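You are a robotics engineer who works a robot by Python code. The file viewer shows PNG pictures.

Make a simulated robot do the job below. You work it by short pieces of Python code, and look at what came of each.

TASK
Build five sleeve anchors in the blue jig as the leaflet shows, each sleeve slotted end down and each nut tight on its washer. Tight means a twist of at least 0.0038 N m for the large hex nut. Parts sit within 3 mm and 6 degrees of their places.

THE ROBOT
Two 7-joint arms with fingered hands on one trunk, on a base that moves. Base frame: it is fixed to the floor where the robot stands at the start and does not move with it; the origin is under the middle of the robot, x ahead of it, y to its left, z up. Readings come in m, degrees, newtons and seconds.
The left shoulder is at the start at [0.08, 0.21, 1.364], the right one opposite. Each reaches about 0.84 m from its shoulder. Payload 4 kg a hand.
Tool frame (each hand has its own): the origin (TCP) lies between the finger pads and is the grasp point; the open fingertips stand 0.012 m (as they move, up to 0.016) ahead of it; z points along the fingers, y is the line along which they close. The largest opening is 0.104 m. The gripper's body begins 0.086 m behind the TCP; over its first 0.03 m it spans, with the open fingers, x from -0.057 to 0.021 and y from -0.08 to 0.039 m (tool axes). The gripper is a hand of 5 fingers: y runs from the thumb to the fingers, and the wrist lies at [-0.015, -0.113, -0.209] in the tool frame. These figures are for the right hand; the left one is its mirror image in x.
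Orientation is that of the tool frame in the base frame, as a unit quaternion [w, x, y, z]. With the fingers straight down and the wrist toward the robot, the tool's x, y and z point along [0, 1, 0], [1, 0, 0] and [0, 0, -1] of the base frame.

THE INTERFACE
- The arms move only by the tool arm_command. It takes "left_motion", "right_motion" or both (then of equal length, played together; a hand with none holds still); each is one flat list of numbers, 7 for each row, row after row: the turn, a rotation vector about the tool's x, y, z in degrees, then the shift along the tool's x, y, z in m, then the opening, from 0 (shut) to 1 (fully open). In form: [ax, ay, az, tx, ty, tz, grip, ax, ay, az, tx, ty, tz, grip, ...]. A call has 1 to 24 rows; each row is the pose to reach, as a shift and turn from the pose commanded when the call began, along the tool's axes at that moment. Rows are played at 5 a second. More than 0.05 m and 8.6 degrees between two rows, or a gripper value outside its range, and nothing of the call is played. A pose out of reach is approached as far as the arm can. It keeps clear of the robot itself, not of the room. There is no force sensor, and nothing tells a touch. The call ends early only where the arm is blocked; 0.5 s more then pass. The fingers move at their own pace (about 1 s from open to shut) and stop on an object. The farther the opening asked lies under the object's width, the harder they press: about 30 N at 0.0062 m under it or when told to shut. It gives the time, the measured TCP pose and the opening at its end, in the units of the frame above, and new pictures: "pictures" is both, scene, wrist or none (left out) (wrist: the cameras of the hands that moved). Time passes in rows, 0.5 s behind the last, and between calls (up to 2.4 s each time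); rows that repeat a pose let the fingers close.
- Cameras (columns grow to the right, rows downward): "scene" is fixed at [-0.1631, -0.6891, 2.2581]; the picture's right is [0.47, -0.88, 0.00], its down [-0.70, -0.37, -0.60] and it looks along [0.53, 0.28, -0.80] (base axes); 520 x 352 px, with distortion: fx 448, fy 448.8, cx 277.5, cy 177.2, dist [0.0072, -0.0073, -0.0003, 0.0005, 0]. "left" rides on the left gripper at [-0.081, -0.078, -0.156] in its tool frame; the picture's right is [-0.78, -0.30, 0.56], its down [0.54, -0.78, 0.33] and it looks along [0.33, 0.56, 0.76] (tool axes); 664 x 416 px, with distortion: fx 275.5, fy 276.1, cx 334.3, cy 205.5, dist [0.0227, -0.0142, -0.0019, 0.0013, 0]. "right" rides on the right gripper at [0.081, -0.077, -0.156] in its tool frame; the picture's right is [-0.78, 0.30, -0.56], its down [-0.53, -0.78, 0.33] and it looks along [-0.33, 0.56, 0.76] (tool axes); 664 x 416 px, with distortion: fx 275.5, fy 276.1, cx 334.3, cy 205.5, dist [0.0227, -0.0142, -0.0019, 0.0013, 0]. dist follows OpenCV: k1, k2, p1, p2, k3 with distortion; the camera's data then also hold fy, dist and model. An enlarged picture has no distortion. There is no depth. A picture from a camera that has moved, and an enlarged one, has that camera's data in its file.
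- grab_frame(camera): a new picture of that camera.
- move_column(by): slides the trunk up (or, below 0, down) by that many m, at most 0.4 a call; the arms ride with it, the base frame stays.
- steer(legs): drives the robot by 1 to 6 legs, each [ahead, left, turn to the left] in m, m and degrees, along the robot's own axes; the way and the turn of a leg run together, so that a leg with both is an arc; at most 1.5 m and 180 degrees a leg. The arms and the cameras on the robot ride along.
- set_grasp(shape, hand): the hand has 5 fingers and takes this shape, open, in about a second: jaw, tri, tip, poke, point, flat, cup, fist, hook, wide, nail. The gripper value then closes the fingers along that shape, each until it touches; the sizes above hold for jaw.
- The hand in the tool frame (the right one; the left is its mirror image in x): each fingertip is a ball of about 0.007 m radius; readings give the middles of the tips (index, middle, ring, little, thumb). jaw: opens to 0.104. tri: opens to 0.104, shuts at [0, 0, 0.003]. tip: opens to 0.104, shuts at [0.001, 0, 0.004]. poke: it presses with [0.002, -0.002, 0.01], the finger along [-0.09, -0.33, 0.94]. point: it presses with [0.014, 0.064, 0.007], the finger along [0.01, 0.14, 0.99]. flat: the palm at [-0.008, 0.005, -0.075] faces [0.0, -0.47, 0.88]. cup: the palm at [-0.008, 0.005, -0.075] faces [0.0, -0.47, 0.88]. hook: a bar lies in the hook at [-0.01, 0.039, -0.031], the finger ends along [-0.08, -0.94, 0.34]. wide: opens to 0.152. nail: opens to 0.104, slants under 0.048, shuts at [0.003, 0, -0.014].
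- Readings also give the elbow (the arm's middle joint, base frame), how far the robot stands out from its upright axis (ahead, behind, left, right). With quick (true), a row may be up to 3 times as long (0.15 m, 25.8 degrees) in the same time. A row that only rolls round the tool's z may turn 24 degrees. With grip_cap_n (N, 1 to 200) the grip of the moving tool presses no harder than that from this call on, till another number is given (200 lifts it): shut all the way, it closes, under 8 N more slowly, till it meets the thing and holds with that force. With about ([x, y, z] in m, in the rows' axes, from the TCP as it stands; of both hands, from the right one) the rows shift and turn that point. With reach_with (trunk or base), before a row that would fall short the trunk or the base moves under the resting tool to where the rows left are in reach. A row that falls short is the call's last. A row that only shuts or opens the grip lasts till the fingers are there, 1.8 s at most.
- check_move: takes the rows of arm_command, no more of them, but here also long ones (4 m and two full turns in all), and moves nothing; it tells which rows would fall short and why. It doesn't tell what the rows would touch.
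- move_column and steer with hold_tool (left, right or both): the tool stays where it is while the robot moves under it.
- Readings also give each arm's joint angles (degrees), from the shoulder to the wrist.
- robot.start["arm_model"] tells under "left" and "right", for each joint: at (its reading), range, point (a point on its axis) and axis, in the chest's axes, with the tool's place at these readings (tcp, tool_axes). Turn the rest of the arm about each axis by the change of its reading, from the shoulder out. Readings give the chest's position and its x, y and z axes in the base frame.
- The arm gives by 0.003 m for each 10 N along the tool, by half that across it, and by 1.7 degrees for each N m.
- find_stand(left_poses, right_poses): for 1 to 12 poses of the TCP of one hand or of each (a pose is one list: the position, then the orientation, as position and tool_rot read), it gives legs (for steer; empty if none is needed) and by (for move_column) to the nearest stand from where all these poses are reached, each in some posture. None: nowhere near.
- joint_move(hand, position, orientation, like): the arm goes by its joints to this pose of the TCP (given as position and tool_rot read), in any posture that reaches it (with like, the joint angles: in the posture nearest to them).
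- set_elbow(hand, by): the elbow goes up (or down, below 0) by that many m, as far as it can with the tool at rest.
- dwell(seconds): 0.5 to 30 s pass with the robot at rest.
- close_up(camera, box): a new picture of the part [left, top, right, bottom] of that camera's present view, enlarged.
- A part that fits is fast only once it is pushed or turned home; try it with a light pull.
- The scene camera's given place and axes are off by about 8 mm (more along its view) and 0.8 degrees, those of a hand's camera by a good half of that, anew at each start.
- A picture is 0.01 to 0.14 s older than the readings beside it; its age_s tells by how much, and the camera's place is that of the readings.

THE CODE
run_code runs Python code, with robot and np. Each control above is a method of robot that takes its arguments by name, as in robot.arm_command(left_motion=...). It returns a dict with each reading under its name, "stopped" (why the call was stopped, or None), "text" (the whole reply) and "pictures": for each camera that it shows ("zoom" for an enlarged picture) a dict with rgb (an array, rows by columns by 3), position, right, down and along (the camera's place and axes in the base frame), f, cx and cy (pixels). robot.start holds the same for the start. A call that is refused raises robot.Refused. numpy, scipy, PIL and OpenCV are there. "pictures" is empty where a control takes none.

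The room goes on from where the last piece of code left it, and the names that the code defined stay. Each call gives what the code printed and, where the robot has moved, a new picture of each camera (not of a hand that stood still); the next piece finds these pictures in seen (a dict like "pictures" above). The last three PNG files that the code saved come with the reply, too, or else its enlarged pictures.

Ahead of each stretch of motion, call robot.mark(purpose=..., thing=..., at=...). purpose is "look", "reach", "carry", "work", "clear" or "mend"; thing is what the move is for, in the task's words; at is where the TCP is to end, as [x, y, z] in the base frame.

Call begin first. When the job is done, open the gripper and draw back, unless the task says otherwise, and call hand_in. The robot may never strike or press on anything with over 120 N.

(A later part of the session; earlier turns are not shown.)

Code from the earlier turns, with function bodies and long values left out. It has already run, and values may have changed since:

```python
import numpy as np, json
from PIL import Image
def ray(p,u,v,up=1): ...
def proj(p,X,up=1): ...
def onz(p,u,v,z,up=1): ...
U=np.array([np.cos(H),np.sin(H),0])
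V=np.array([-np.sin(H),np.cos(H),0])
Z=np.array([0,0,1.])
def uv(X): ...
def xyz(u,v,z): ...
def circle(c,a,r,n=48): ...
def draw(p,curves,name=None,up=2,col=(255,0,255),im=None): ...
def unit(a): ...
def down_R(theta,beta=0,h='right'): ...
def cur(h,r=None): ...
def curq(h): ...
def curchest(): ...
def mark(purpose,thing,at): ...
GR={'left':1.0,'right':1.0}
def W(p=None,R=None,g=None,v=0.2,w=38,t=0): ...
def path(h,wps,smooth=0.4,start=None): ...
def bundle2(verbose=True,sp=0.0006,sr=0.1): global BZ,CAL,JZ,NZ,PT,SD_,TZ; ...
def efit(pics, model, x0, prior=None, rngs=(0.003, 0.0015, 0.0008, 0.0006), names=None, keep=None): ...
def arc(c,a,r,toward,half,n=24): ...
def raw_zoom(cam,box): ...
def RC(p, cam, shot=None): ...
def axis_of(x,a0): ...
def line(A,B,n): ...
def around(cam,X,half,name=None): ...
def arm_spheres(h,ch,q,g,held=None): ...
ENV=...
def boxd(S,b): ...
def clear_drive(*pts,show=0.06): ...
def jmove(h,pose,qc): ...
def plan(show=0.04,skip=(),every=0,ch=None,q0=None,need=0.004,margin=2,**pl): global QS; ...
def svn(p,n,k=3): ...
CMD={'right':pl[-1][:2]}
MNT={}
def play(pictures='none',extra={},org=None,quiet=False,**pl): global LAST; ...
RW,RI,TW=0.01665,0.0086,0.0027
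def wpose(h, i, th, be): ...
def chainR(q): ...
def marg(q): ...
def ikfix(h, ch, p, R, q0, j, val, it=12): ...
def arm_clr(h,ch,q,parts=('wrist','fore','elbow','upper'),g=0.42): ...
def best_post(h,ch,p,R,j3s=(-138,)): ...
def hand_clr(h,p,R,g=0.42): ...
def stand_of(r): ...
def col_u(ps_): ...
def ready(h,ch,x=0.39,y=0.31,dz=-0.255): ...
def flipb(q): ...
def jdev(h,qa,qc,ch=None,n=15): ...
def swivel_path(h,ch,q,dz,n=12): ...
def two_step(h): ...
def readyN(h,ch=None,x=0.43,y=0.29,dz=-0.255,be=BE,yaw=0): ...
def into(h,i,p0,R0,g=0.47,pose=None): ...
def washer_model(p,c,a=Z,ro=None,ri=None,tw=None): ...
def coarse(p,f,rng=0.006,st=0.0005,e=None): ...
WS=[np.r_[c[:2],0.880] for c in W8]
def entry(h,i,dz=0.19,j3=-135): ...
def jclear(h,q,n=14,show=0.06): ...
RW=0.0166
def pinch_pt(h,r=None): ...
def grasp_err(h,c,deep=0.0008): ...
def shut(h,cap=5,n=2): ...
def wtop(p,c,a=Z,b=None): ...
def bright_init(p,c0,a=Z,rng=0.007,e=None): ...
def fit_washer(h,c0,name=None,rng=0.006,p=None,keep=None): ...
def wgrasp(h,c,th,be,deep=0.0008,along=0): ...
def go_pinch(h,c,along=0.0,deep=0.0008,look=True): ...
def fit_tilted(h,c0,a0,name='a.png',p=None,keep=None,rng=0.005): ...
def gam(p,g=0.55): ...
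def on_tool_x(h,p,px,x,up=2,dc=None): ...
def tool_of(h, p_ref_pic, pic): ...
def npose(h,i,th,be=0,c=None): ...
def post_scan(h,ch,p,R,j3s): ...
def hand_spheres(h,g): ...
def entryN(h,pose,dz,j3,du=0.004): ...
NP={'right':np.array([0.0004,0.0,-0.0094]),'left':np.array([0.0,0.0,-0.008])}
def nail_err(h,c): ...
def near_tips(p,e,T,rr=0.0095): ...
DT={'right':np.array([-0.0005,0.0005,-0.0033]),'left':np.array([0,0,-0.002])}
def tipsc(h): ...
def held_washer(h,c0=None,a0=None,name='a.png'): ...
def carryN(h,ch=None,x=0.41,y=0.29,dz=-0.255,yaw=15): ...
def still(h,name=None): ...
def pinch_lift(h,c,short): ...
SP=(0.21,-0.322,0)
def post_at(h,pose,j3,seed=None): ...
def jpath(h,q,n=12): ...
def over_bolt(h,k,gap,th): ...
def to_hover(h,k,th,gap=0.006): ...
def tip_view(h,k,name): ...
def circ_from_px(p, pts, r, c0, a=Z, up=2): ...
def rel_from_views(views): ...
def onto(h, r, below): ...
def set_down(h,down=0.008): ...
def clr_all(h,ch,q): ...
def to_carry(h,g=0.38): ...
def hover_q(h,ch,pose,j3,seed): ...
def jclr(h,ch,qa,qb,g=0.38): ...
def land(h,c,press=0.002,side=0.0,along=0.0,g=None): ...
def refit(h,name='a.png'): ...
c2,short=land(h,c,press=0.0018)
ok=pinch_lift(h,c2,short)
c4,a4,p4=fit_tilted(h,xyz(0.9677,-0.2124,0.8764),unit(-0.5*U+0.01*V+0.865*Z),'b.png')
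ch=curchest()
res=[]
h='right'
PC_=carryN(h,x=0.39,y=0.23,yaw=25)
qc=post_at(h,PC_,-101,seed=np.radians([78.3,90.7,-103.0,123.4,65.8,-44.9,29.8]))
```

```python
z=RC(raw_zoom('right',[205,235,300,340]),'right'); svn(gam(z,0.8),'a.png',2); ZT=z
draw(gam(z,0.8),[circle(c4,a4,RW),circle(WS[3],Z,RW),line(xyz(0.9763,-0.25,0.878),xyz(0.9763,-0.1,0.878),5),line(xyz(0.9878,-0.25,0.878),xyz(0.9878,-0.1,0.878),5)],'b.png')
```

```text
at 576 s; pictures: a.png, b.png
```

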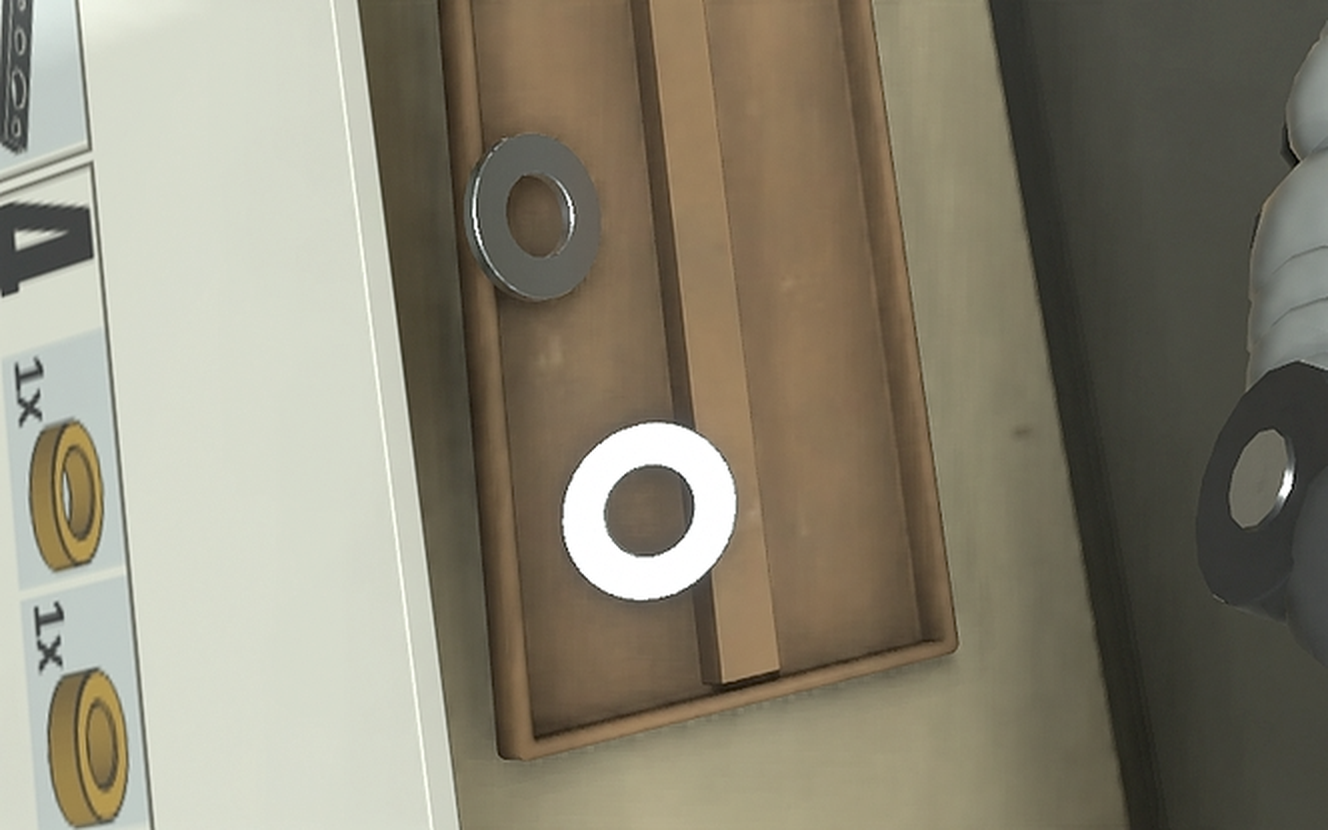

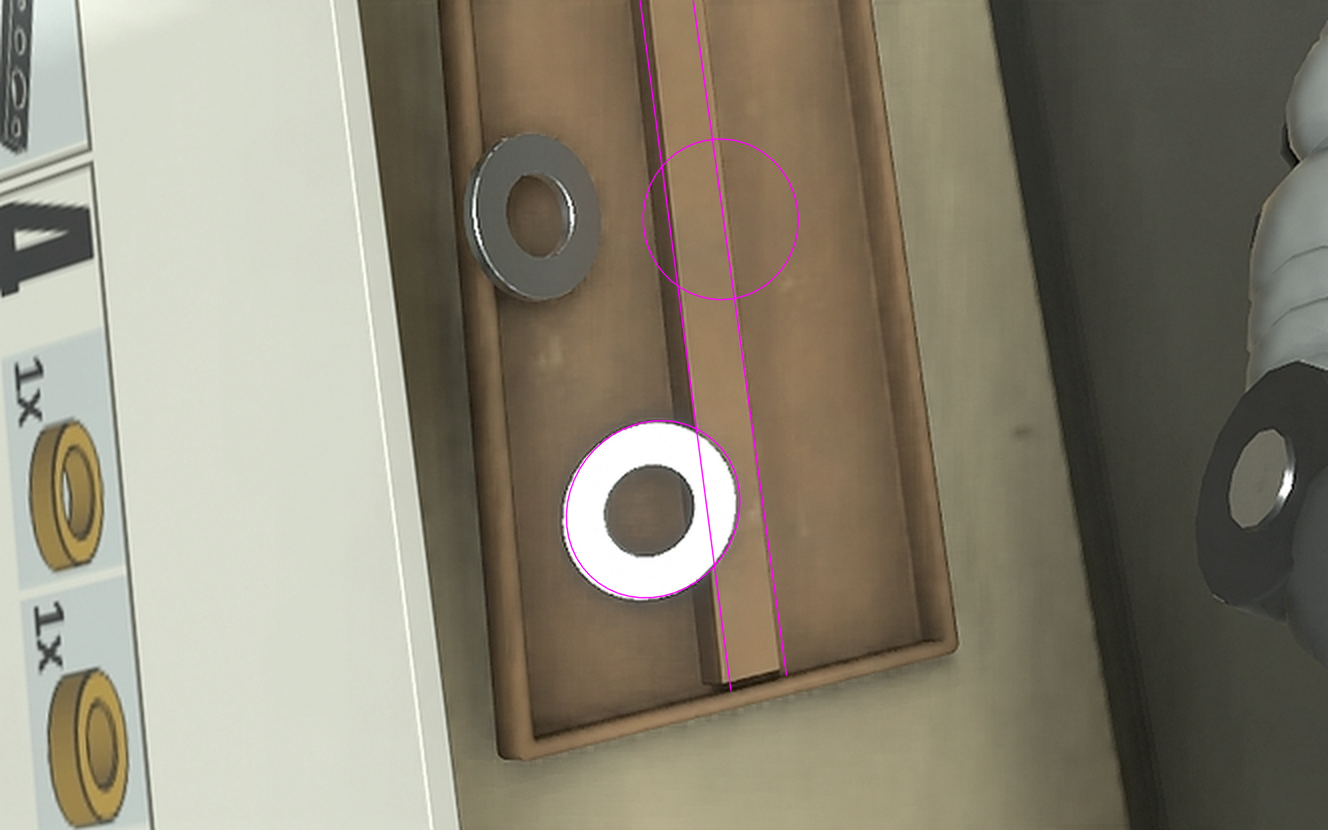

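```python
s0=robot.start['pictures']['scene']; s1=robot.grab_frame(camera='scene')['pictures']['scene']
a=s0['rgb'][150:352,330:520]; b=s1['rgb'][150:352,330:520]
im=np.hstack([a,b,np.dstack([a.mean(2),b.mean(2),b.mean(2)]).astype(np.uint8)]); Image.fromarray(im).resize((im.shape[1]*3,im.shape[0]*3),Image.LANCZOS).save('c.png')
c0=onz(ZT,535,215,0.875,2); print(uv(c0))
def fit_lean(p,c0,a0,name):
    x,info,sd=efit([p],lambda x,p,k:wtop(p,c0+x[:3],axis_of(x[3:5]*20,a0),0),np.zeros(5),prior=lambda x:x/0.01,rngs=(0.002,0.0012,0.0008,0.0005,0.0003),names=[name])
    c=c0+x[:3]; a=axis_of(x[3:5]*20,a0); print(uv(c).round(4),uv(a).round(3),np.degrees(np.arccos(a[2])).round(1),info); return c,a
z3=RC(around('right',[c0],0.028),'right'); c3n,a3n=fit_lean(z3,c0,unit(0.4*U+0.9*Z),'a.png')
for nm,px,z_ in [('near rim outer',(500,755),0.875),('near rim inner floor',(535,737),0.866),('near rim inner floor',(505,320),0.866),('rail foot',(703,680),0.866),('rail foot',(668,370),0.866),('rail top near',(722,680),0.878),('rail top far',(778,670),0.878),('far floor',(918,630),0.866),('far rim',(958,648),0.875)]:
    print(nm,uv(onz(ZT,*px,z_,2)).round(4))
```

```text
[ 0.9505 -0.1528  0.875 ]
[ 0.9515 -0.1529  0.875 ] [0.436 0.001 0.9  ] 25.8 ['45/90']
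near rim outer [ 0.933  -0.2504  0.875 ]
near rim inner floor [ 0.9421 -0.2497  0.866 ]
near rim inner floor [ 0.9451 -0.1715  0.866 ]
rail foot [ 0.9755 -0.2477  0.866 ]
rail foot [ 0.9765 -0.1869  0.866 ]
rail top near [ 0.9749 -0.2477  0.878 ]
rail top far [ 0.9863 -0.2487  0.878 ]
far floor [ 1.0225 -0.2493  0.866 ]
far rim [ 1.0266 -0.2542  0.875 ]
at 576 s; pictures: c.png, a.png
```

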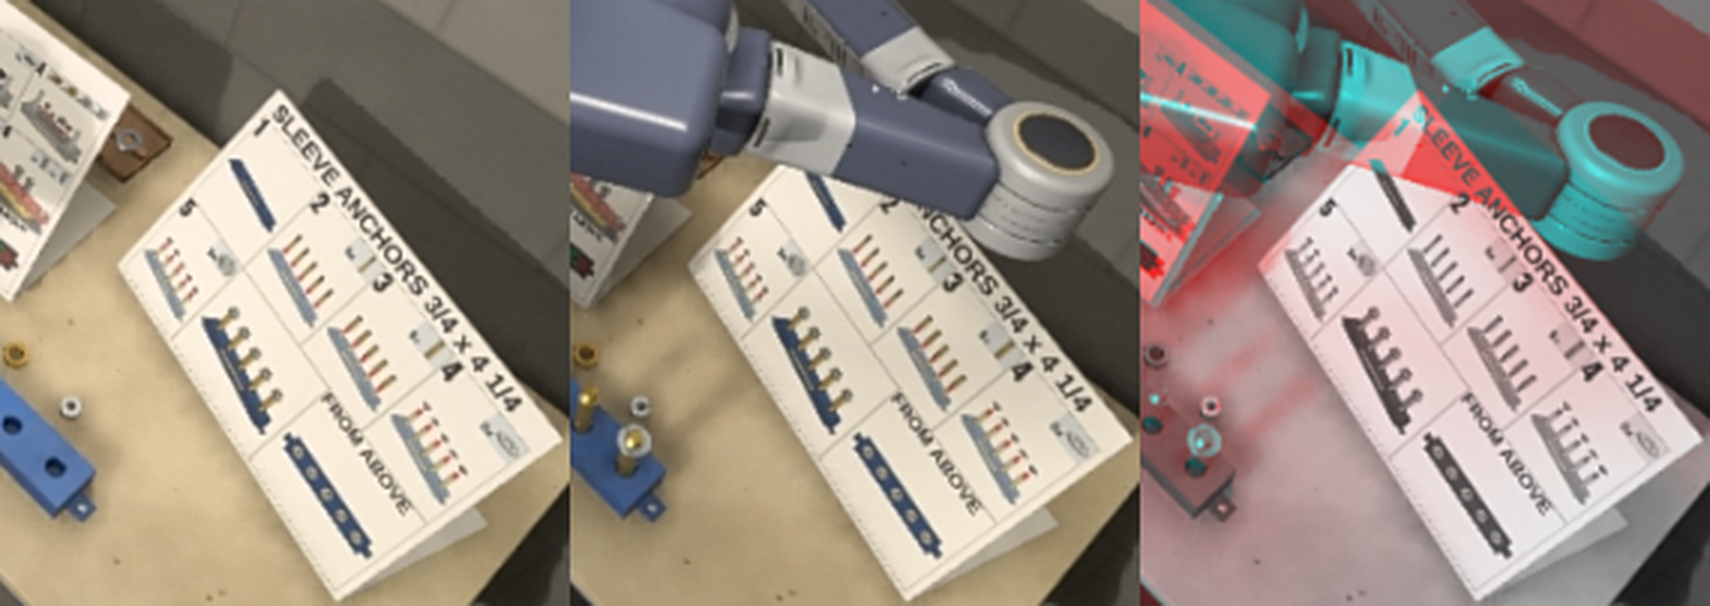

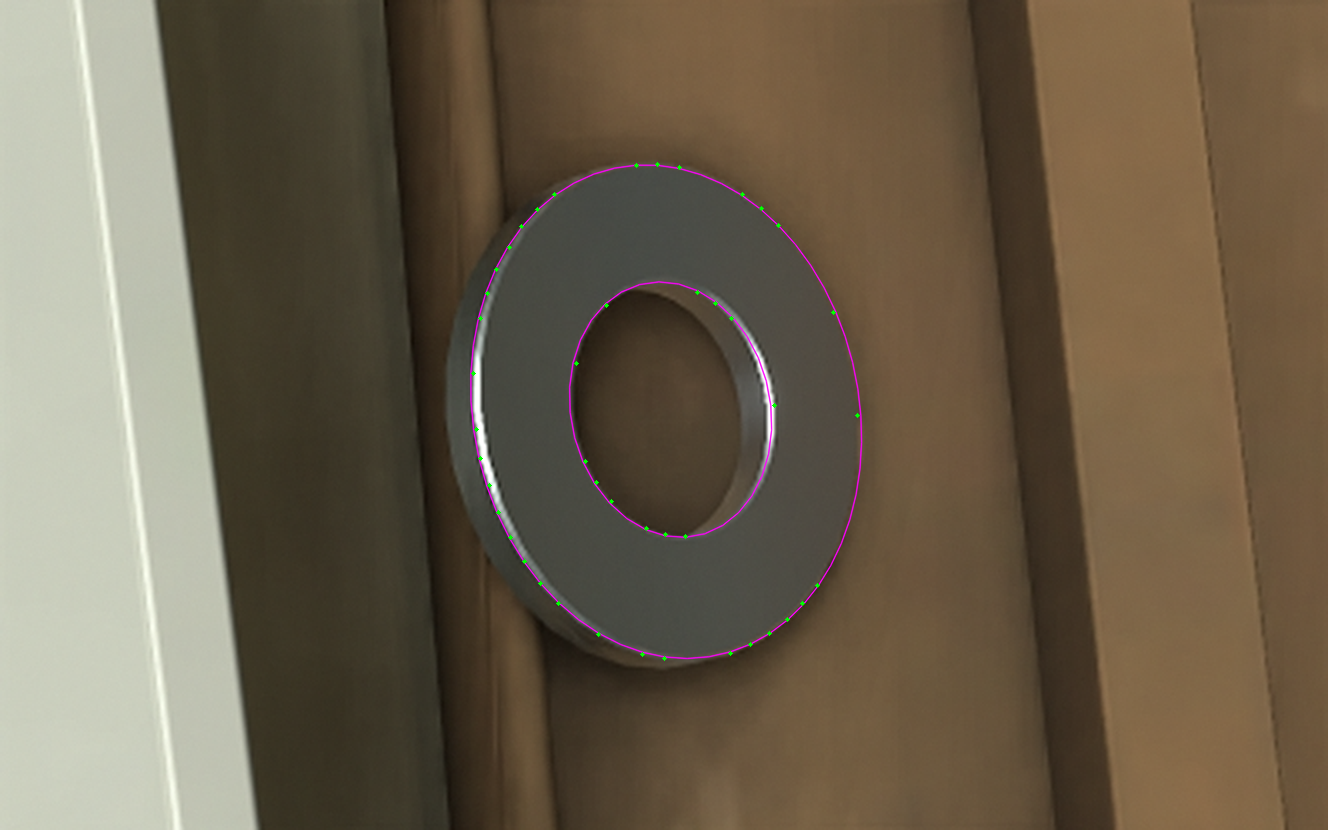

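```python
h='right'; print(MNT[h][0])
pic=RC(robot.grab_frame(camera=h)['pictures'][h],h); p_,R_=cur(h)
def campic(pic,h,p,R):
    p0,R0=cur(h); D=R@R0.T; m=dict(pic); m['position']=p+D@(np.array(pic['position'])-p0)
    for k in ('right','down','along'): m[k]=D@np.array(pic[k])
    return m
m=campic(pic,h,xyz(0.9868,-0.1596,0.8886),down_R(88))
for px in [(150,258),(298,30),(322,5),(60,400)]: print(px,uv(onz(m,*px,TZ+0.002)).round(3))
W3=(c3n,a3n)
ch=curchest()
for th in (80,88,96):
    R=down_R(th); p=xyz(0.958,-0.145,0.866)-R@NP[h]
    for j3 in (-110,-120,-130):
        q=post_at(h,(p,R),j3,seed=np.radians([57,56,-118,60,116,-31,-77])); D=arm_spheres(h,ch,q,0.38)
        print(th,j3,np.degrees(q).round(0),sorted([(round(boxd(D[a],ENV[b]).min()*1000),a,b) for a in D for b in ('card1','card2','wall')])[:4])
```

```text
[ 0.0812 -0.0775 -0.1558]
(150, 258) [ 0.892 -0.197  0.863]
(298, 30) [0.882 0.067 0.863]
(322, 5) [0.887 0.141 0.863]
(60, 400) [ 0.894 -0.264  0.863]
80 -110 [  64.   43. -110.   64.   85.  -30.  -56.] [(12, 'fore', 'card1'), (33, 'hand', 'card1'), (35, 'fore', 'card2'), (37, 'wrist', 'card2')]
80 -120 [  59.   51. -120.   64.   99.  -22.  -57.] [(19, 'fore', 'card1'), (33, 'hand', 'card1'), (34, 'fore', 'card2'), (37, 'wrist', 'card2')]
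80 -130 [  53.   58. -130.   64.  122.  -14.  -67.] [(26, 'fore', 'card1'), (33, 'hand', 'card1'), (36, 'fore', 'card2'), (36, 'wrist', 'card2')]
88 -110 [  60.   46. -110.   61.   97.  -33.  -70.] [(21, 'fore', 'card1'), (29, 'fore', 'card2'), (41, 'hand', 'card1'), (41, 'wrist', 'card2')]
88 -120 [  56.   53. -120.   61.  113.  -26.  -73.] [(28, 'fore', 'card1'), (30, 'fore', 'card2'), (40, 'wrist', 'card2'), (41, 'hand', 'card1')]
88 -130 [  51.   59. -130.   61.  136.  -20.  -84.] [(33, 'fore', 'card2'), (35, 'fore', 'card1'), (39, 'wrist', 'card2'), (41, 'hand', 'card1')]
96 -110 [  56.   48. -110.   57.  106.  -37.  -81.] [(27, 'fore', 'card2'), (30, 'wrist', 'wall'), (31, 'fore', 'card1'), (42, 'fore', 'wall')]
96 -120 [  52.   54. -120.   57.  122.  -31.  -86.] [(28, 'fore', 'card2'), (32, 'wrist', 'wall'), (38, 'fore', 'card1'), (42, 'fore', 'wall')]
96 -130 [  48.   60. -130.   57.  143.  -26.  -95.] [(31, 'fore', 'card2'), (34, 'wrist', 'wall'), (42, 'fore', 'wall'), (44, 'fore', 'card1')]
at 576 s; pictures: none, as the robot has not moved
```

```python
def onv(p,u,v,vv,up=1):
    o,d=ray(p,u,v,up); return o+d*(vv-o@V)/(d@V)
print(uv(m['position']))
for px in [(150,258),(75,158),(0,55),(0,205)]: print(px,[uv(onv(m,*px,vv)).round(3).tolist() for vv in (-0.195,-0.199)])
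m2=campic(pic,h,xyz(0.9874,-0.1623,0.8681),down_R(88))
for px in [(155,240),(0,0),(0,178)]: print(px,uv(onz(m2,*px,TZ+0.002)).round(3),[uv(onv(m2,*px,vv)).round(3).tolist() for vv in (-0.195,-0.199)])
picl=RC(robot.grab_frame(camera='left')['pictures']['left'],'left')
m3=campic(picl,'left',xyz(0.9789,-0.1212,0.8882),down_R(-87))
for px in [(414,133),(403,0),(610,3),(368,88)]: print(px,uv(onz(m3,*px,TZ+0.002)).round(3),[uv(onv(m3,*px,vv)).round(3).tolist() for vv in (-0.195,-0.199)])
svn(RC(raw_zoom('scene',[300,190,390,260]),'scene'),'a.png',2)
```

```text
[ 0.9019 -0.231   1.045 ]
(150, 258) [[0.891, -0.195, 0.851], [0.892, -0.199, 0.873]]
(75, 158) [[0.864, -0.195, 0.943], [0.868, -0.199, 0.955]]
(0, 55) [[0.854, -0.195, 0.976], [0.859, -0.199, 0.983]]
(0, 205) [[0.807, -0.195, 0.815], [0.818, -0.199, 0.84]]
(155, 240) [ 0.891 -0.195  0.863] [[0.891, -0.195, 0.863], [0.892, -0.199, 0.879]]
(0, 0) [ 0.769 -0.124  0.863] [[0.855, -0.195, 0.968], [0.86, -0.199, 0.974]]
(0, 178) [ 0.829 -0.199  0.863] [[0.82, -0.195, 0.845], [0.829, -0.199, 0.863]]
(414, 133) [ 0.889 -0.198  0.863] [[0.889, -0.195, 0.866], [0.889, -0.199, 0.861]]
(403, 0) [ 0.834 -0.347  0.863] [[0.861, -0.195, 0.957], [0.86, -0.199, 0.955]]
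(610, 3) [ 0.755 -0.198  0.863] [[0.757, -0.195, 0.867], [0.754, -0.199, 0.862]]
(368, 88) [ 0.903 -0.275  0.863] [[0.898, -0.195, 0.928], [0.898, -0.199, 0.925]]
at 576 s; pictures: a.png
```

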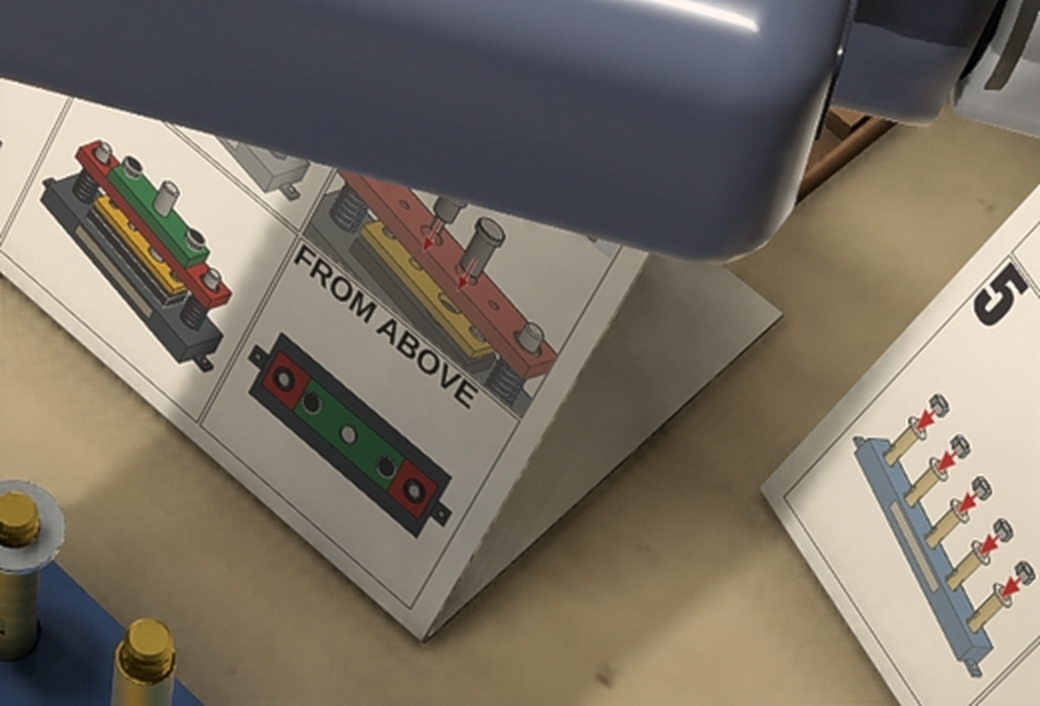

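```python
def ribbox(v):
    a=xyz(0.892,v,0.863); b=xyz(0.831,v,1.064); e=unit(b-a); n=np.cross(e,V); n*=np.sign(n@U)
    return ((a+b)/2-0.02*n,np.c_[e,V,n],np.array([np.linalg.norm(b-a)/2,0.003,0.02]))
ENV['rib1']=ribbox(-0.197); ENV['rib2']=ribbox(0.067)
def clr_all(h,ch,q,g=0.38,n=4):
    D=arm_spheres(h,ch,q,g); return sorted([(round(boxd(D[a],ENV[b]).min()*1000),a,b) for a in D for b in ('card1','card2','wall','rib1','rib2')])[:n]
h='right'; TH=np.array([0.0024,-0.0265,-0.0146])+DT[h]
for th in (88,92,96):
  for be in (0,3,6):
    R=wpose(h,0,th,be)[1]; p=xyz(0.9538,-0.154,0.8797)-R@TH
    q=post_at(h,(p,R),-120,seed=np.radians([57,56,-118,60,116,-31,-77])); 
    p2=xyz(0.958,-0.145,0.866)-R@NP[h]; q2=post_at(h,(p2,R),-120,seed=q)
    print(th,be,np.degrees(q).round(0),clr_all(h,ch,q,n=3),clr_all(h,ch,q2,n=3))
```

```text
88 0 [  53.   54. -120.   62.  111.  -25.  -69.] [(5, 'hand', 'rib1'), (23, 'fore', 'card1'), (36, 'hand', 'card1')] [(12, 'hand', 'rib1'), (28, 'fore', 'card1'), (30, 'fore', 'card2')]
88 3 [  51.   54. -120.   59.  118.  -27.  -72.] [(13, 'hand', 'rib1'), (30, 'fore', 'card1'), (39, 'fore', 'card2')] [(19, 'hand', 'rib1'), (27, 'fore', 'card2'), (35, 'fore', 'card1')]
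88 6 [  50.   55. -120.   57.  124.  -30.  -75.] [(21, 'hand', 'rib1'), (30, 'wrist', 'wall'), (36, 'fore', 'card2')] [(24, 'fore', 'card2'), (27, 'hand', 'rib1'), (27, 'wrist', 'wall')]
92 0 [  52.   54. -120.   60.  116.  -27.  -75.] [(9, 'hand', 'rib1'), (27, 'fore', 'card1'), (39, 'hand', 'card1')] [(19, 'hand', 'rib1'), (29, 'fore', 'card2'), (33, 'fore', 'card1')]
92 3 [  50.   55. -120.   58.  121.  -30.  -78.] [(17, 'hand', 'rib1'), (33, 'wrist', 'wall'), (34, 'fore', 'card1')] [(26, 'fore', 'card2'), (26, 'hand', 'rib1'), (29, 'wrist', 'wall')]
92 6 [  48.   55. -120.   55.  127.  -33.  -80.] [(24, 'wrist', 'wall'), (25, 'hand', 'rib1'), (34, 'fore', 'wall')] [(20, 'wrist', 'wall'), (24, 'fore', 'card2'), (29, 'fore', 'wall')]
96 0 [  50.   55. -120.   59.  119.  -30.  -81.] [(14, 'hand', 'rib1'), (32, 'fore', 'card1'), (37, 'wrist', 'wall')] [(27, 'hand', 'rib1'), (28, 'fore', 'card2'), (32, 'wrist', 'wall')]
96 3 [  48.   55. -120.   56.  124.  -33.  -83.] [(22, 'hand', 'rib1'), (28, 'wrist', 'wall'), (38, 'fore', 'wall')] [(22, 'wrist', 'wall'), (26, 'fore', 'card2'), (32, 'fore', 'wall')]
96 6 [  46.   56. -120.   53.  129.  -36.  -84.] [(19, 'wrist', 'wall'), (28, 'fore', 'wall'), (30, 'hand', 'rib1')] [(13, 'wrist', 'wall'), (21, 'fore', 'wall'), (25, 'fore', 'card2')]
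at 576 s; pictures: none, as the robot has not moved
```

```python
def jclr(h,ch,qa,qb,g=0.38):
    out={}
    for t in np.linspace(0,1,21):
        for c,a,b in clr_all(h,ch,qa+(qb-qa)*t,g): out[a,b]=min(out.get((a,b),999),c)
    return sorted([(c,*k) for k,c in out.items()])[:4]
h='right'; R3=wpose(h,0,93,2)[1]; B3=W3[0]+0.0052*W3[1]-0.001*V; P3=B3-R3@TH; print(uv(P3))
for um,zm in ((0.965,0.90),(0.97,0.92),(0.975,0.94)):
  for j3 in (-114,-120,-126):
    pm=xyz(um,uv(P3)[1],zm); q=post_at(h,(pm,R3),j3,seed=np.radians([57,56,-118,60,116,-31,-77])); print(um,zm,j3,np.degrees(q).round(0),jclr(h,ch,curq(h),q))
```

```text
[ 0.9536 -0.1279  0.8617]
0.965 0.9 -114 [  54.   56. -114.   64.  108.  -35.  -69.] [(8, 'hand', 'card1'), (18, 'wrist', 'wall'), (34, 'fore', 'wall'), (36, 'hand', 'wall')]
0.965 0.9 -120 [  52.   60. -120.   64.  118.  -31.  -72.] [(3, 'hand', 'card1'), (21, 'wrist', 'wall'), (35, 'fore', 'wall'), (37, 'hand', 'rib1')]
0.965 0.9 -126 [  49.   64. -126.   64.  130.  -27.  -77.] [(-2, 'hand', 'card1'), (23, 'wrist', 'wall'), (35, 'fore', 'wall'), (37, 'hand', 'rib1')]
0.97 0.92 -114 [  55.   59. -114.   67.  108.  -36.  -66.] [(10, 'hand', 'card1'), (15, 'wrist', 'wall'), (30, 'fore', 'wall'), (35, 'hand', 'wall')]
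0.97 0.92 -120 [  52.   63. -120.   67.  118.  -32.  -69.] [(6, 'hand', 'card1'), (16, 'wrist', 'wall'), (30, 'fore', 'wall'), (35, 'hand', 'wall')]
0.97 0.92 -126 [  49.   67. -126.   67.  130.  -28.  -75.] [(2, 'hand', 'card1'), (18, 'wrist', 'wall'), (30, 'fore', 'wall'), (35, 'hand', 'wall')]
0.975 0.94 -114 [  55.   62. -114.   70.  109.  -37.  -64.] [(10, 'wrist', 'wall'), (14, 'hand', 'card1'), (25, 'fore', 'wall'), (30, 'hand', 'wall')]
0.975 0.94 -120 [  52.   67. -120.   70.  119.  -32.  -67.] [(11, 'hand', 'card1'), (11, 'wrist', 'wall'), (25, 'fore', 'wall'), (30, 'hand', 'wall')]
0.975 0.94 -126 [  50.   71. -126.   70.  130.  -28.  -73.] [(8, 'hand', 'card1'), (12, 'wrist', 'wall'), (25, 'fore', 'wall'), (30, 'hand', 'wall')]
at 576 s; pictures: none, as the robot has not moved
```

```python
h='right'; res=[]
for th in (78,82,86):
 for um,zm in ((0.978,0.91),(0.985,0.91),(0.982,0.93),(0.99,0.93)):
  for vm in (-0.13,-0.145):
   for j3 in (-114,-120):
    pm=xyz(um,vm,zm); q=post_at(h,(pm,down_R(th)),j3,seed=np.radians([57,56,-118,60,116,-31,-77])); c=jclr(h,ch,curq(h),q); res.append((c[0][0],th,um,vm,zm,j3,np.degrees(q).round(0).tolist(),c[:3]))
for r_ in sorted(res,key=lambda t:-t[0])[:8]: print(r_)
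```

```text
(15, 86, 0.99, -0.13, 0.93, -114, [56.0, 60.0, -114.0, 70.0, 102.0, -32.0, -56.0], [(15, 'hand', 'card1'), (15, 'wrist', 'wall'), (21, 'hand', 'wall')])
(15, 86, 0.99, -0.145, 0.93, -114, [59.0, 60.0, -114.0, 71.0, 102.0, -33.0, -58.0], [(15, 'hand', 'card1'), (16, 'wrist', 'wall'), (21, 'hand', 'wall')])
(13, 86, 0.985, -0.13, 0.91, -114, [56.0, 57.0, -114.0, 67.0, 102.0, -31.0, -58.0], [(13, 'hand', 'card1'), (19, 'wrist', 'wall'), (23, 'hand', 'wall')])
(13, 86, 0.985, -0.145, 0.91, -114, [59.0, 57.0, -114.0, 68.0, 102.0, -32.0, -60.0], [(13, 'hand', 'card1'), (20, 'wrist', 'wall'), (23, 'hand', 'wall')])
(12, 82, 0.99, -0.13, 0.93, -114, [58.0, 59.0, -114.0, 72.0, 96.0, -30.0, -48.0], [(12, 'hand', 'card1'), (20, 'hand', 'wall'), (22, 'wrist', 'wall')])
(12, 82, 0.99, -0.145, 0.93, -114, [61.0, 59.0, -114.0, 72.0, 96.0, -31.0, -50.0], [(12, 'hand', 'card1'), (20, 'hand', 'wall'), (22, 'wrist', 'wall')])
(11, 86, 0.99, -0.13, 0.93, -120, [54.0, 65.0, -120.0, 70.0, 112.0, -27.0, -59.0], [(11, 'hand', 'card1'), (16, 'wrist', 'wall'), (22, 'hand', 'wall')])
(11, 86, 0.99, -0.145, 0.93, -120, [57.0, 64.0, -120.0, 71.0, 112.0, -28.0, -61.0], [(11, 'hand', 'card1'), (16, 'wrist', 'wall'), (22, 'hand', 'wall')])
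at 576 s; pictures: none, as the robot has not moved
```

```python
h='right'; EN=(xyz(0.989,-0.135,0.93),down_R(86)); q=post_at(h,EN,-116,seed=np.radians([57,56,-118,60,116,-31,-77])); print(jclear(h,q))
HV=(P3+0.014*Z,R3)
mark('mend','washer',HV[0]); r=jmove(h,EN,q); CMD[h]=EN
pl=path(h,[W(HV[0]+0.012*Z+0.006*U,R3,0.36,v=0.08),W(HV[0],v=0.05)],start=(*EN,0.0))
if plan(**{h:pl},need=0.008,skip=('table',)):
    r=play(**{h:pl},org=CMD); print(r['right_fingertips'],clr_all(h,curchest(),curq(h)))
    T=tipsc(h); z3=RC(around(h,[W3[0]],0.03),h); draw(z3,wtop(z3,*W3,0),'a.png')
```

```text
dev [0.022 0.    0.264] min z 0.93
clearance: [('right hand card1', 13, 11), ('right wrist wall', 16, 13), ('right hand wall', 23, 13), ('right fore wall', 32, 13), ('right fore card2', 52, 13), ('right hand rib1', 53, 13)]
0.013117023278701637
right [ 0.9891 -0.1341  0.9286] [57.9, 60.3, -114.7, 71.2, 100.9, -31.4, -55.5] 578.1
right 7 rows; end q [  55.   51. -112.   62.  105.  -35.  -71.] miss 0.0 limit margin 33.0 (j3 row 0) max step 4.0
clearance: [('right wrist wall', 17, 0), ('right hand rib1', 19, 6), ('right hand wall', 25, 0), ('right hand card1', 30, 0), ('right fore card1', 30, 6), ('right fore wall', 33, 0)]
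7 rows: every row is in reach
right at [ 0.9526 -0.128   0.8736] off mm [-1.1 -0.1 -2.1] raw off [-0.1  0.6  0.1] deg 0.14 w 0.0364 q [55.8, 50.7, -112.1, 62.8, 102.9, -35.3, -70.1] elbow [ 0.839 -0.458  1.243]
[[0.0018, 0.0266, -0.0141], [-0.0087, -0.004, -0.0473], [-0.0253, -0.0068, -0.0549], [-0.0362, -0.0075, -0.0621], [0.0006, -0.0265, -0.0142]] [(17, 'hand', 'rib1'), (27, 'fore', 'card1'), (33, 'hand', 'card1'), (36, 'wrist', 'wall')]
at 580 s; pictures: scene, right, a.png
```

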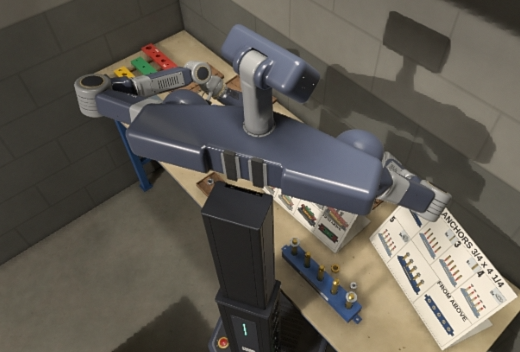

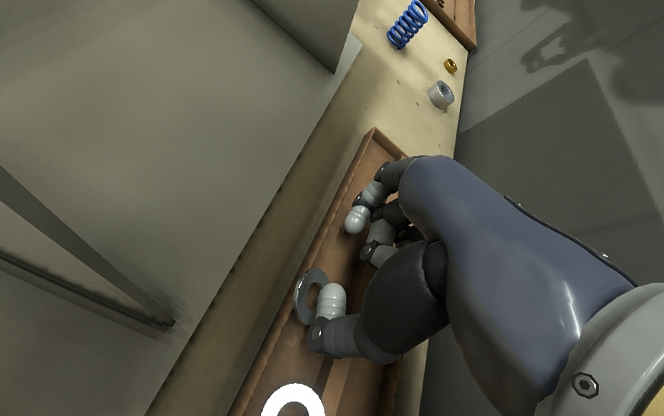

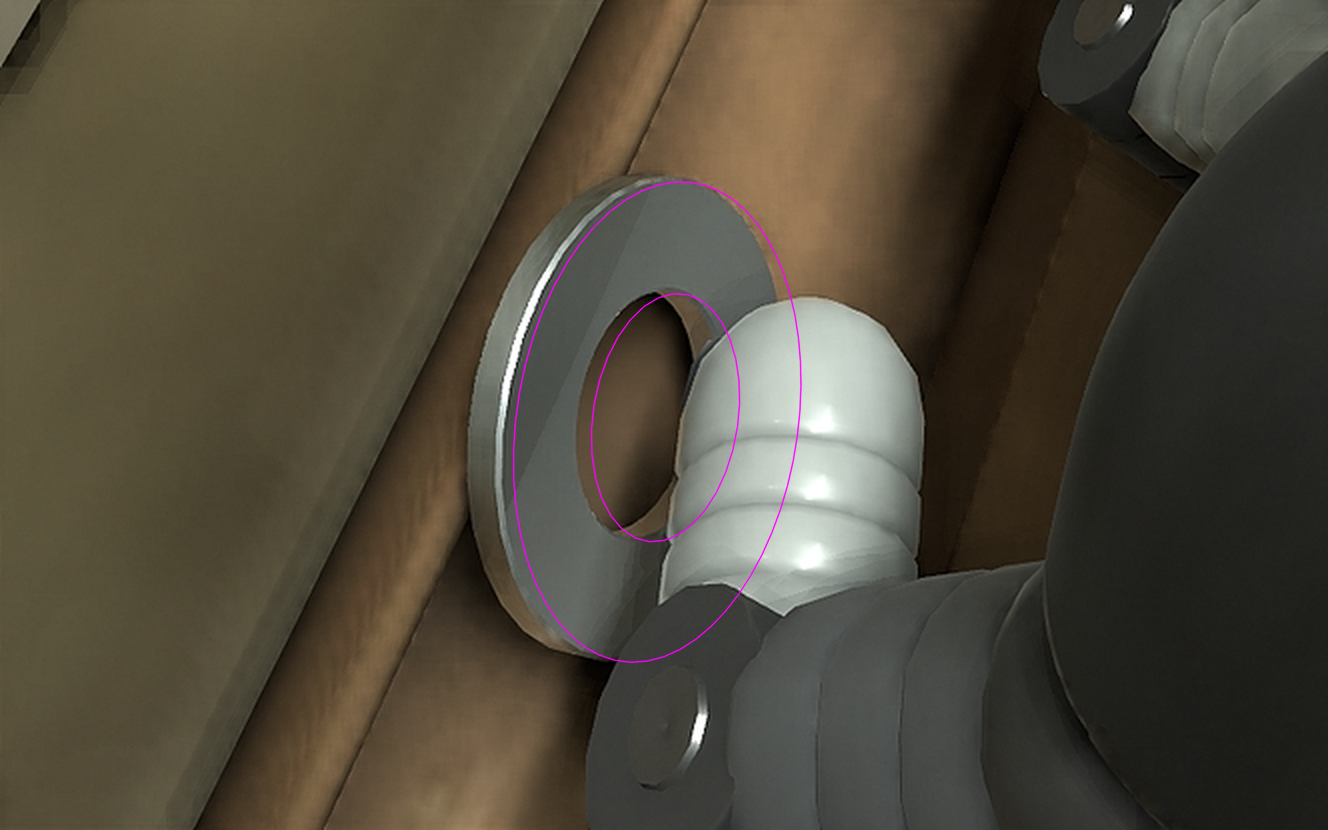

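```python
h='right'; c0=W3[0]-0.0011*np.array(z3['right'])-0.0003*np.array(z3['down']); a0=W3[1]; T=tipsc(h)
def nthumb(p,e):
    S=np.array([T[4]+t*(cur(h)[1]@np.array([0,-0.022,-0.013])) for t in np.linspace(0,1.3,6)]); q=proj(p,S); r=0.0105*p['f']/((T[4]-p['position'])@p['along']); return (np.linalg.norm(e[:,None]-q[None],axis=2)<r).any(1)
x,info,sd=efit([z3],lambda x,p,k:wtop(p,c0+x[:3],axis_of(x[3:5]*20,a0),0)+[arc(c0+x[:3]-TW*axis_of(x[3:5]*20,a0),axis_of(x[3:5]*20,a0),RW,p['position']-c0,70,20)],np.zeros(5),prior=lambda x:x/0.002,rngs=(0.0008,0.0005,0.0003),names=['a.png'],keep=lambda p,e,n,k:~nthumb(p,e))
cw=c0+x[:3]; aw=axis_of(x[3:5]*20,a0); print(uv(cw).round(4),uv(aw).round(3),info)
print('thumb from washer',(uv(T[4]-cw)*1000).round(1),'index',uv(T[0]).round(4), 'floor z', (cw[2]-RW*np.sqrt(1-aw[2]**2)-TW*aw[2]).round(4))
for px in [(705,5),(630,165),(465,525),(325,825)]: print(px,[uv(onz(z3,*px,zz,2)).round(4).tolist() for zz in (0.873,0.875,0.877)])
for px in [(1030,110),(945,370)]: print(px,[uv(onz(z3,*px,zz,2)).round(4).tolist() for zz in (0.8655,)])
```

```text
[ 0.9504 -0.1531  0.8745] [0.436 0.001 0.9  ] ['58/110']
thumb from washer [ 4.  -0.9 16.6] index [ 0.9505 -0.101   0.8911] floor z 0.8648
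(705, 5) [[0.9422, -0.1224, 0.873], [0.9414, -0.1235, 0.875], [0.9406, -0.1245, 0.877]]
(630, 165) [[0.9417, -0.1373, 0.873], [0.941, -0.1381, 0.875], [0.9402, -0.139, 0.877]]
(465, 525) [[0.9412, -0.1659, 0.873], [0.9404, -0.1664, 0.875], [0.9396, -0.167, 0.877]]
(325, 825) [[0.9406, -0.1861, 0.873], [0.9399, -0.1864, 0.875], [0.9391, -0.1866, 0.877]]
(1030, 110) [[0.9777, -0.1094, 0.8655]]
(945, 370) [[0.9777, -0.1345, 0.8655]]
at 580 s; pictures: a.png
```

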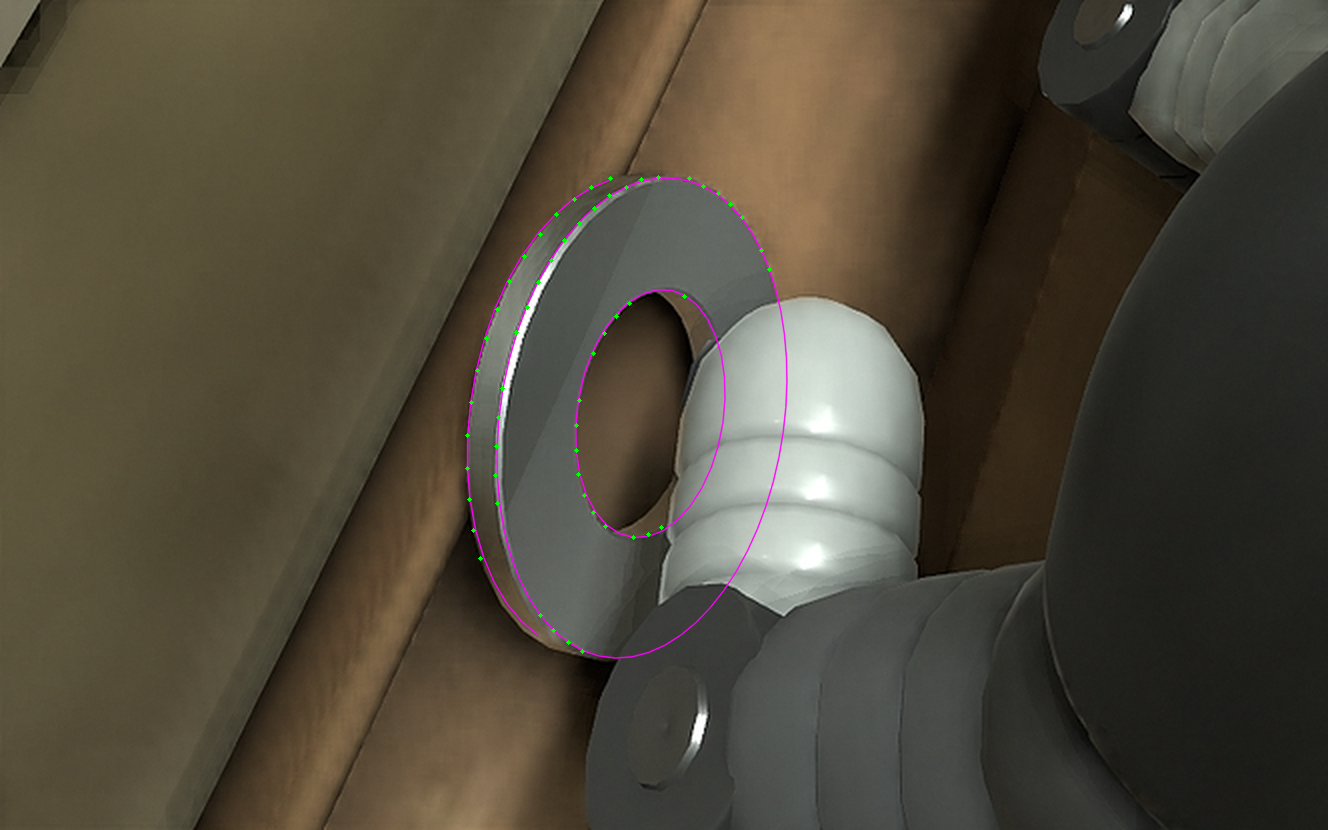

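```python
h='right'; p,R=CMD[h]; a=p-0.0008*U-0.0119*Z
pl=path(h,[W(a+0.003*Z,v=0.03),W(a,v=0.012),W(t=0.15),W(a+0.003*U+0.010*V-0.0006*Z,v=0.02),W(a+0.0105*U+0.012*V-0.0033*Z,v=0.014)],start=(p,R,GR[h]),smooth=0.2)
mark('mend','washer',pl[-1][0]); r=play(**{h:pl},org=CMD); print(r['right_fingertips'],clr_all(h,curchest(),curq(h)))
T=tipsc(h); print(uv(T[4]).round(4)); z3=RC(around(h,[T[4]-0.007*Z],0.03),h); draw(z3,wtop(z3,xyz(0.959,uv(T[4])[1]-0.003,0.8677),Z,0),'a.png')
```

```text
right at [ 0.9639 -0.1153  0.8607] off mm [0.6 0.5 0.1] raw off [ 0.3 -0.5  1.1] deg 0.16 w 0.0371 q [50.6, 49.1, -108.9, 56.2, 105.8, -35.7, -73.6] elbow [ 0.848 -0.439  1.232]
[[0.0018, 0.0266, -0.0141], [-0.0087, -0.004, -0.0473], [-0.0253, -0.0068, -0.0549], [-0.0362, -0.0075, -0.0621], [0.0015, -0.0272, -0.0154]] [(22, 'hand', 'rib1'), (25, 'fore', 'card1'), (26, 'wrist', 'wall'), (39, 'fore', 'wall')]
[ 0.9649 -0.142   0.8794]
at 582 s; pictures: scene, right, a.png
```

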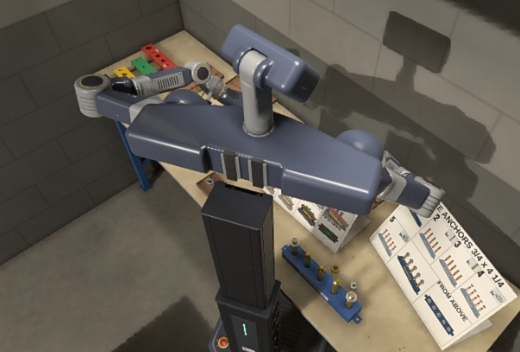

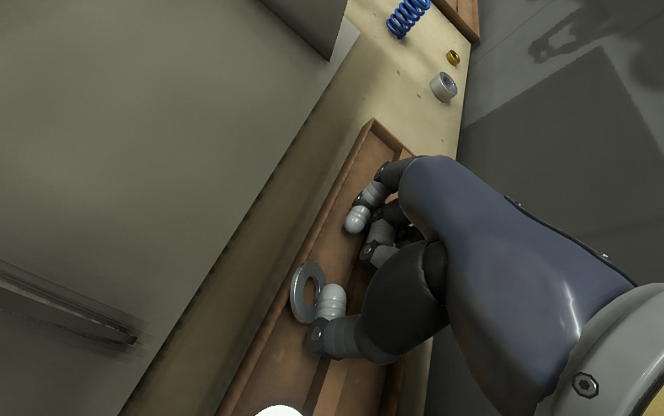

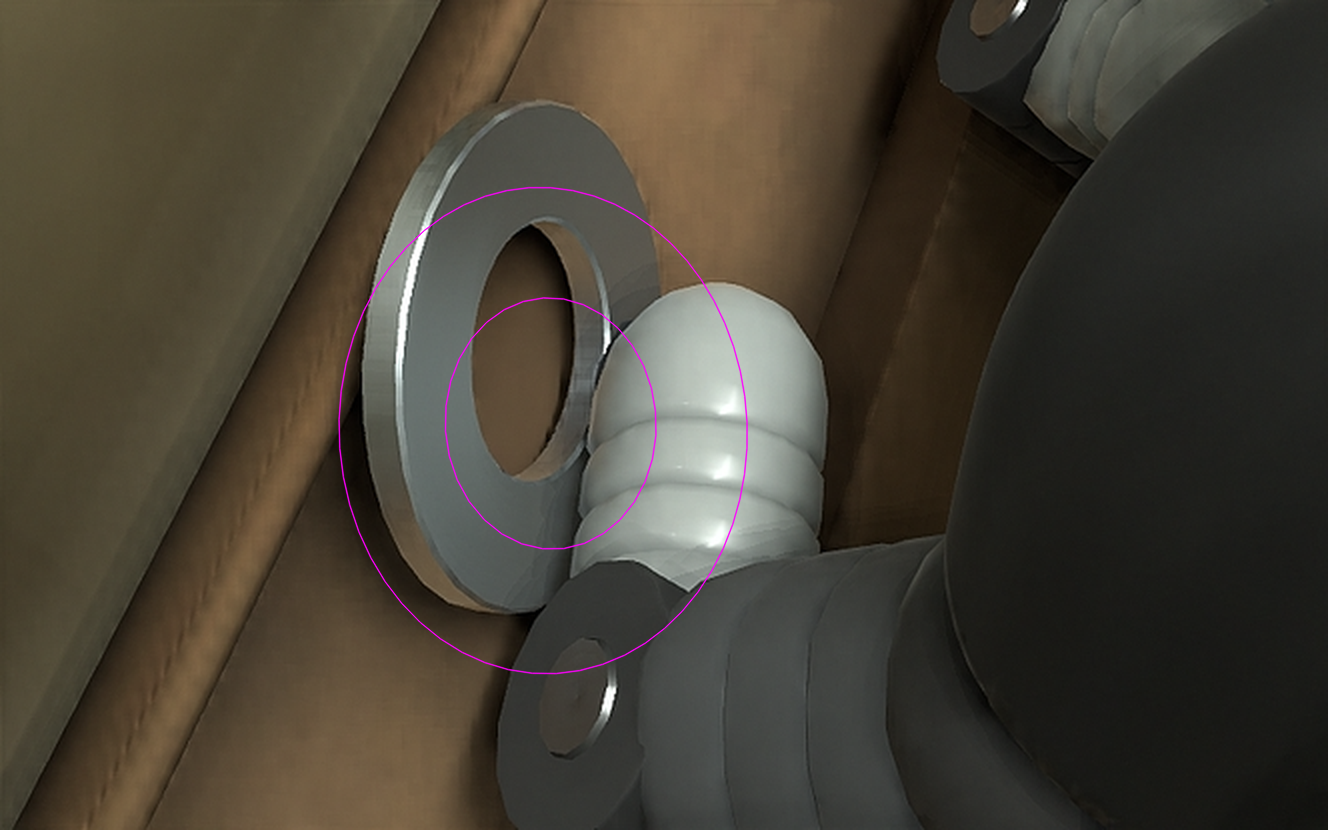

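```python
h='right'; T=tipsc(h)
def lean_fit(h,c0,a0,name='a.png',p=None,pr=0.003,rngs=(0.002,0.0012,0.0008,0.0005,0.0003)):
    p=p or RC(around(h,[c0],0.03),h); T=tipsc(h); R=cur(h)[1]
    S=np.array([T[4]+t*(R@np.array([0,-0.022,-0.013])) for t in np.linspace(0,1.3,6)]+[T[0]+t*(R@np.array([0,0.0125,-0.01])) for t in np.linspace(0,2,6)])
    keep=lambda p,e,n,k: ~(np.linalg.norm(e[:,None]-proj(p,S)[None],axis=2)<0.0098*p['f']/((T[4]-p['position'])@p['along'])).any(1)
    x,info,sd=efit([p],lambda x,p,k:wtop(p,c0+x[:3],axis_of(x[3:5]*20,a0),0)+[arc(c0+x[:3]-TW*axis_of(x[3:5]*20,a0),axis_of(x[3:5]*20,a0),RW,p['position']-c0,60,20)],np.zeros(5),prior=lambda x:x/pr,rngs=rngs,names=[name],keep=keep)
    c=c0+x[:3]; a=axis_of(x[3:5]*20,a0); print('washer',uv(c).round(4),uv(a).round(3),np.degrees(np.arccos(a[2])).round(1),info,'floor',(c[2]-RW*np.sqrt(1-a[2]**2)-TW*a[2]).round(4))
    for j in (0,4): print(j,'from washer',(uv(T[j]-c)*1000).round(1))
    return c,a
c0=onz(z3,540,348,0.8762,2); cw,aw=lean_fit(h,c0,unit(0.38*U+0.92*Z),p=z3)
for px in [(545,3),(500,100),(345,425),(150,825)]: print(px,uv(onz(z3,*px,0.877,2)).round(4))
for px in [(920,60),(820,330)]: print(px,uv(onz(z3,*px,0.867,2)).round(4))
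```

```text
washer [ 0.9523 -0.1442  0.8754] [ 0.436 -0.002  0.9  ] 25.8 ['37/110'] floor 0.8657
0 from washer [ 9.6 55.9  2.6]
4 from washer [12.7  2.2  4. ]
(545, 3) [ 0.942  -0.1222  0.877 ]
(500, 100) [ 0.9419 -0.1304  0.877 ]
(345, 425) [ 0.9414 -0.1549  0.877 ]
(150, 825) [ 0.9407 -0.1798  0.877 ]
(920, 60) [ 0.9786 -0.1025  0.867 ]
(820, 330) [ 0.9778 -0.1281  0.867 ]
at 582 s; pictures: a.png
```

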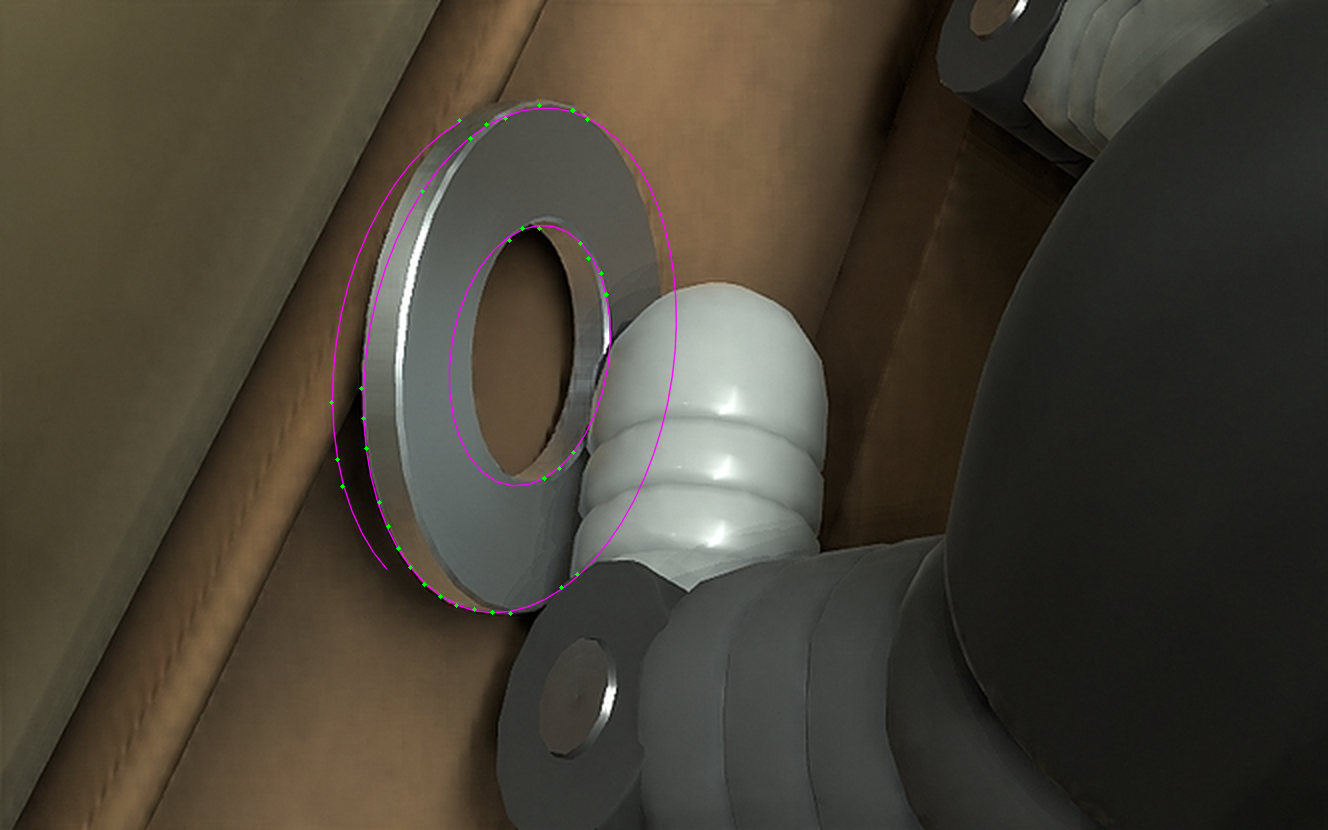

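```python
c0=onz(z3,538,348,0.8765,2); cw,aw=lean_fit(h,c0,unit(0.49*U+0.87*Z),p=z3,rngs=(0.001,0.0007,0.0005,0.0003))
```

```text
washer [ 0.952  -0.1444  0.8762] [ 0.449 -0.003  0.894] 26.7 ['38/110'] floor 0.8664
0 from washer [ 9.8 56.1  1.8]
4 from washer [12.9  2.4  3.2]
at 582 s; pictures: a.png
```

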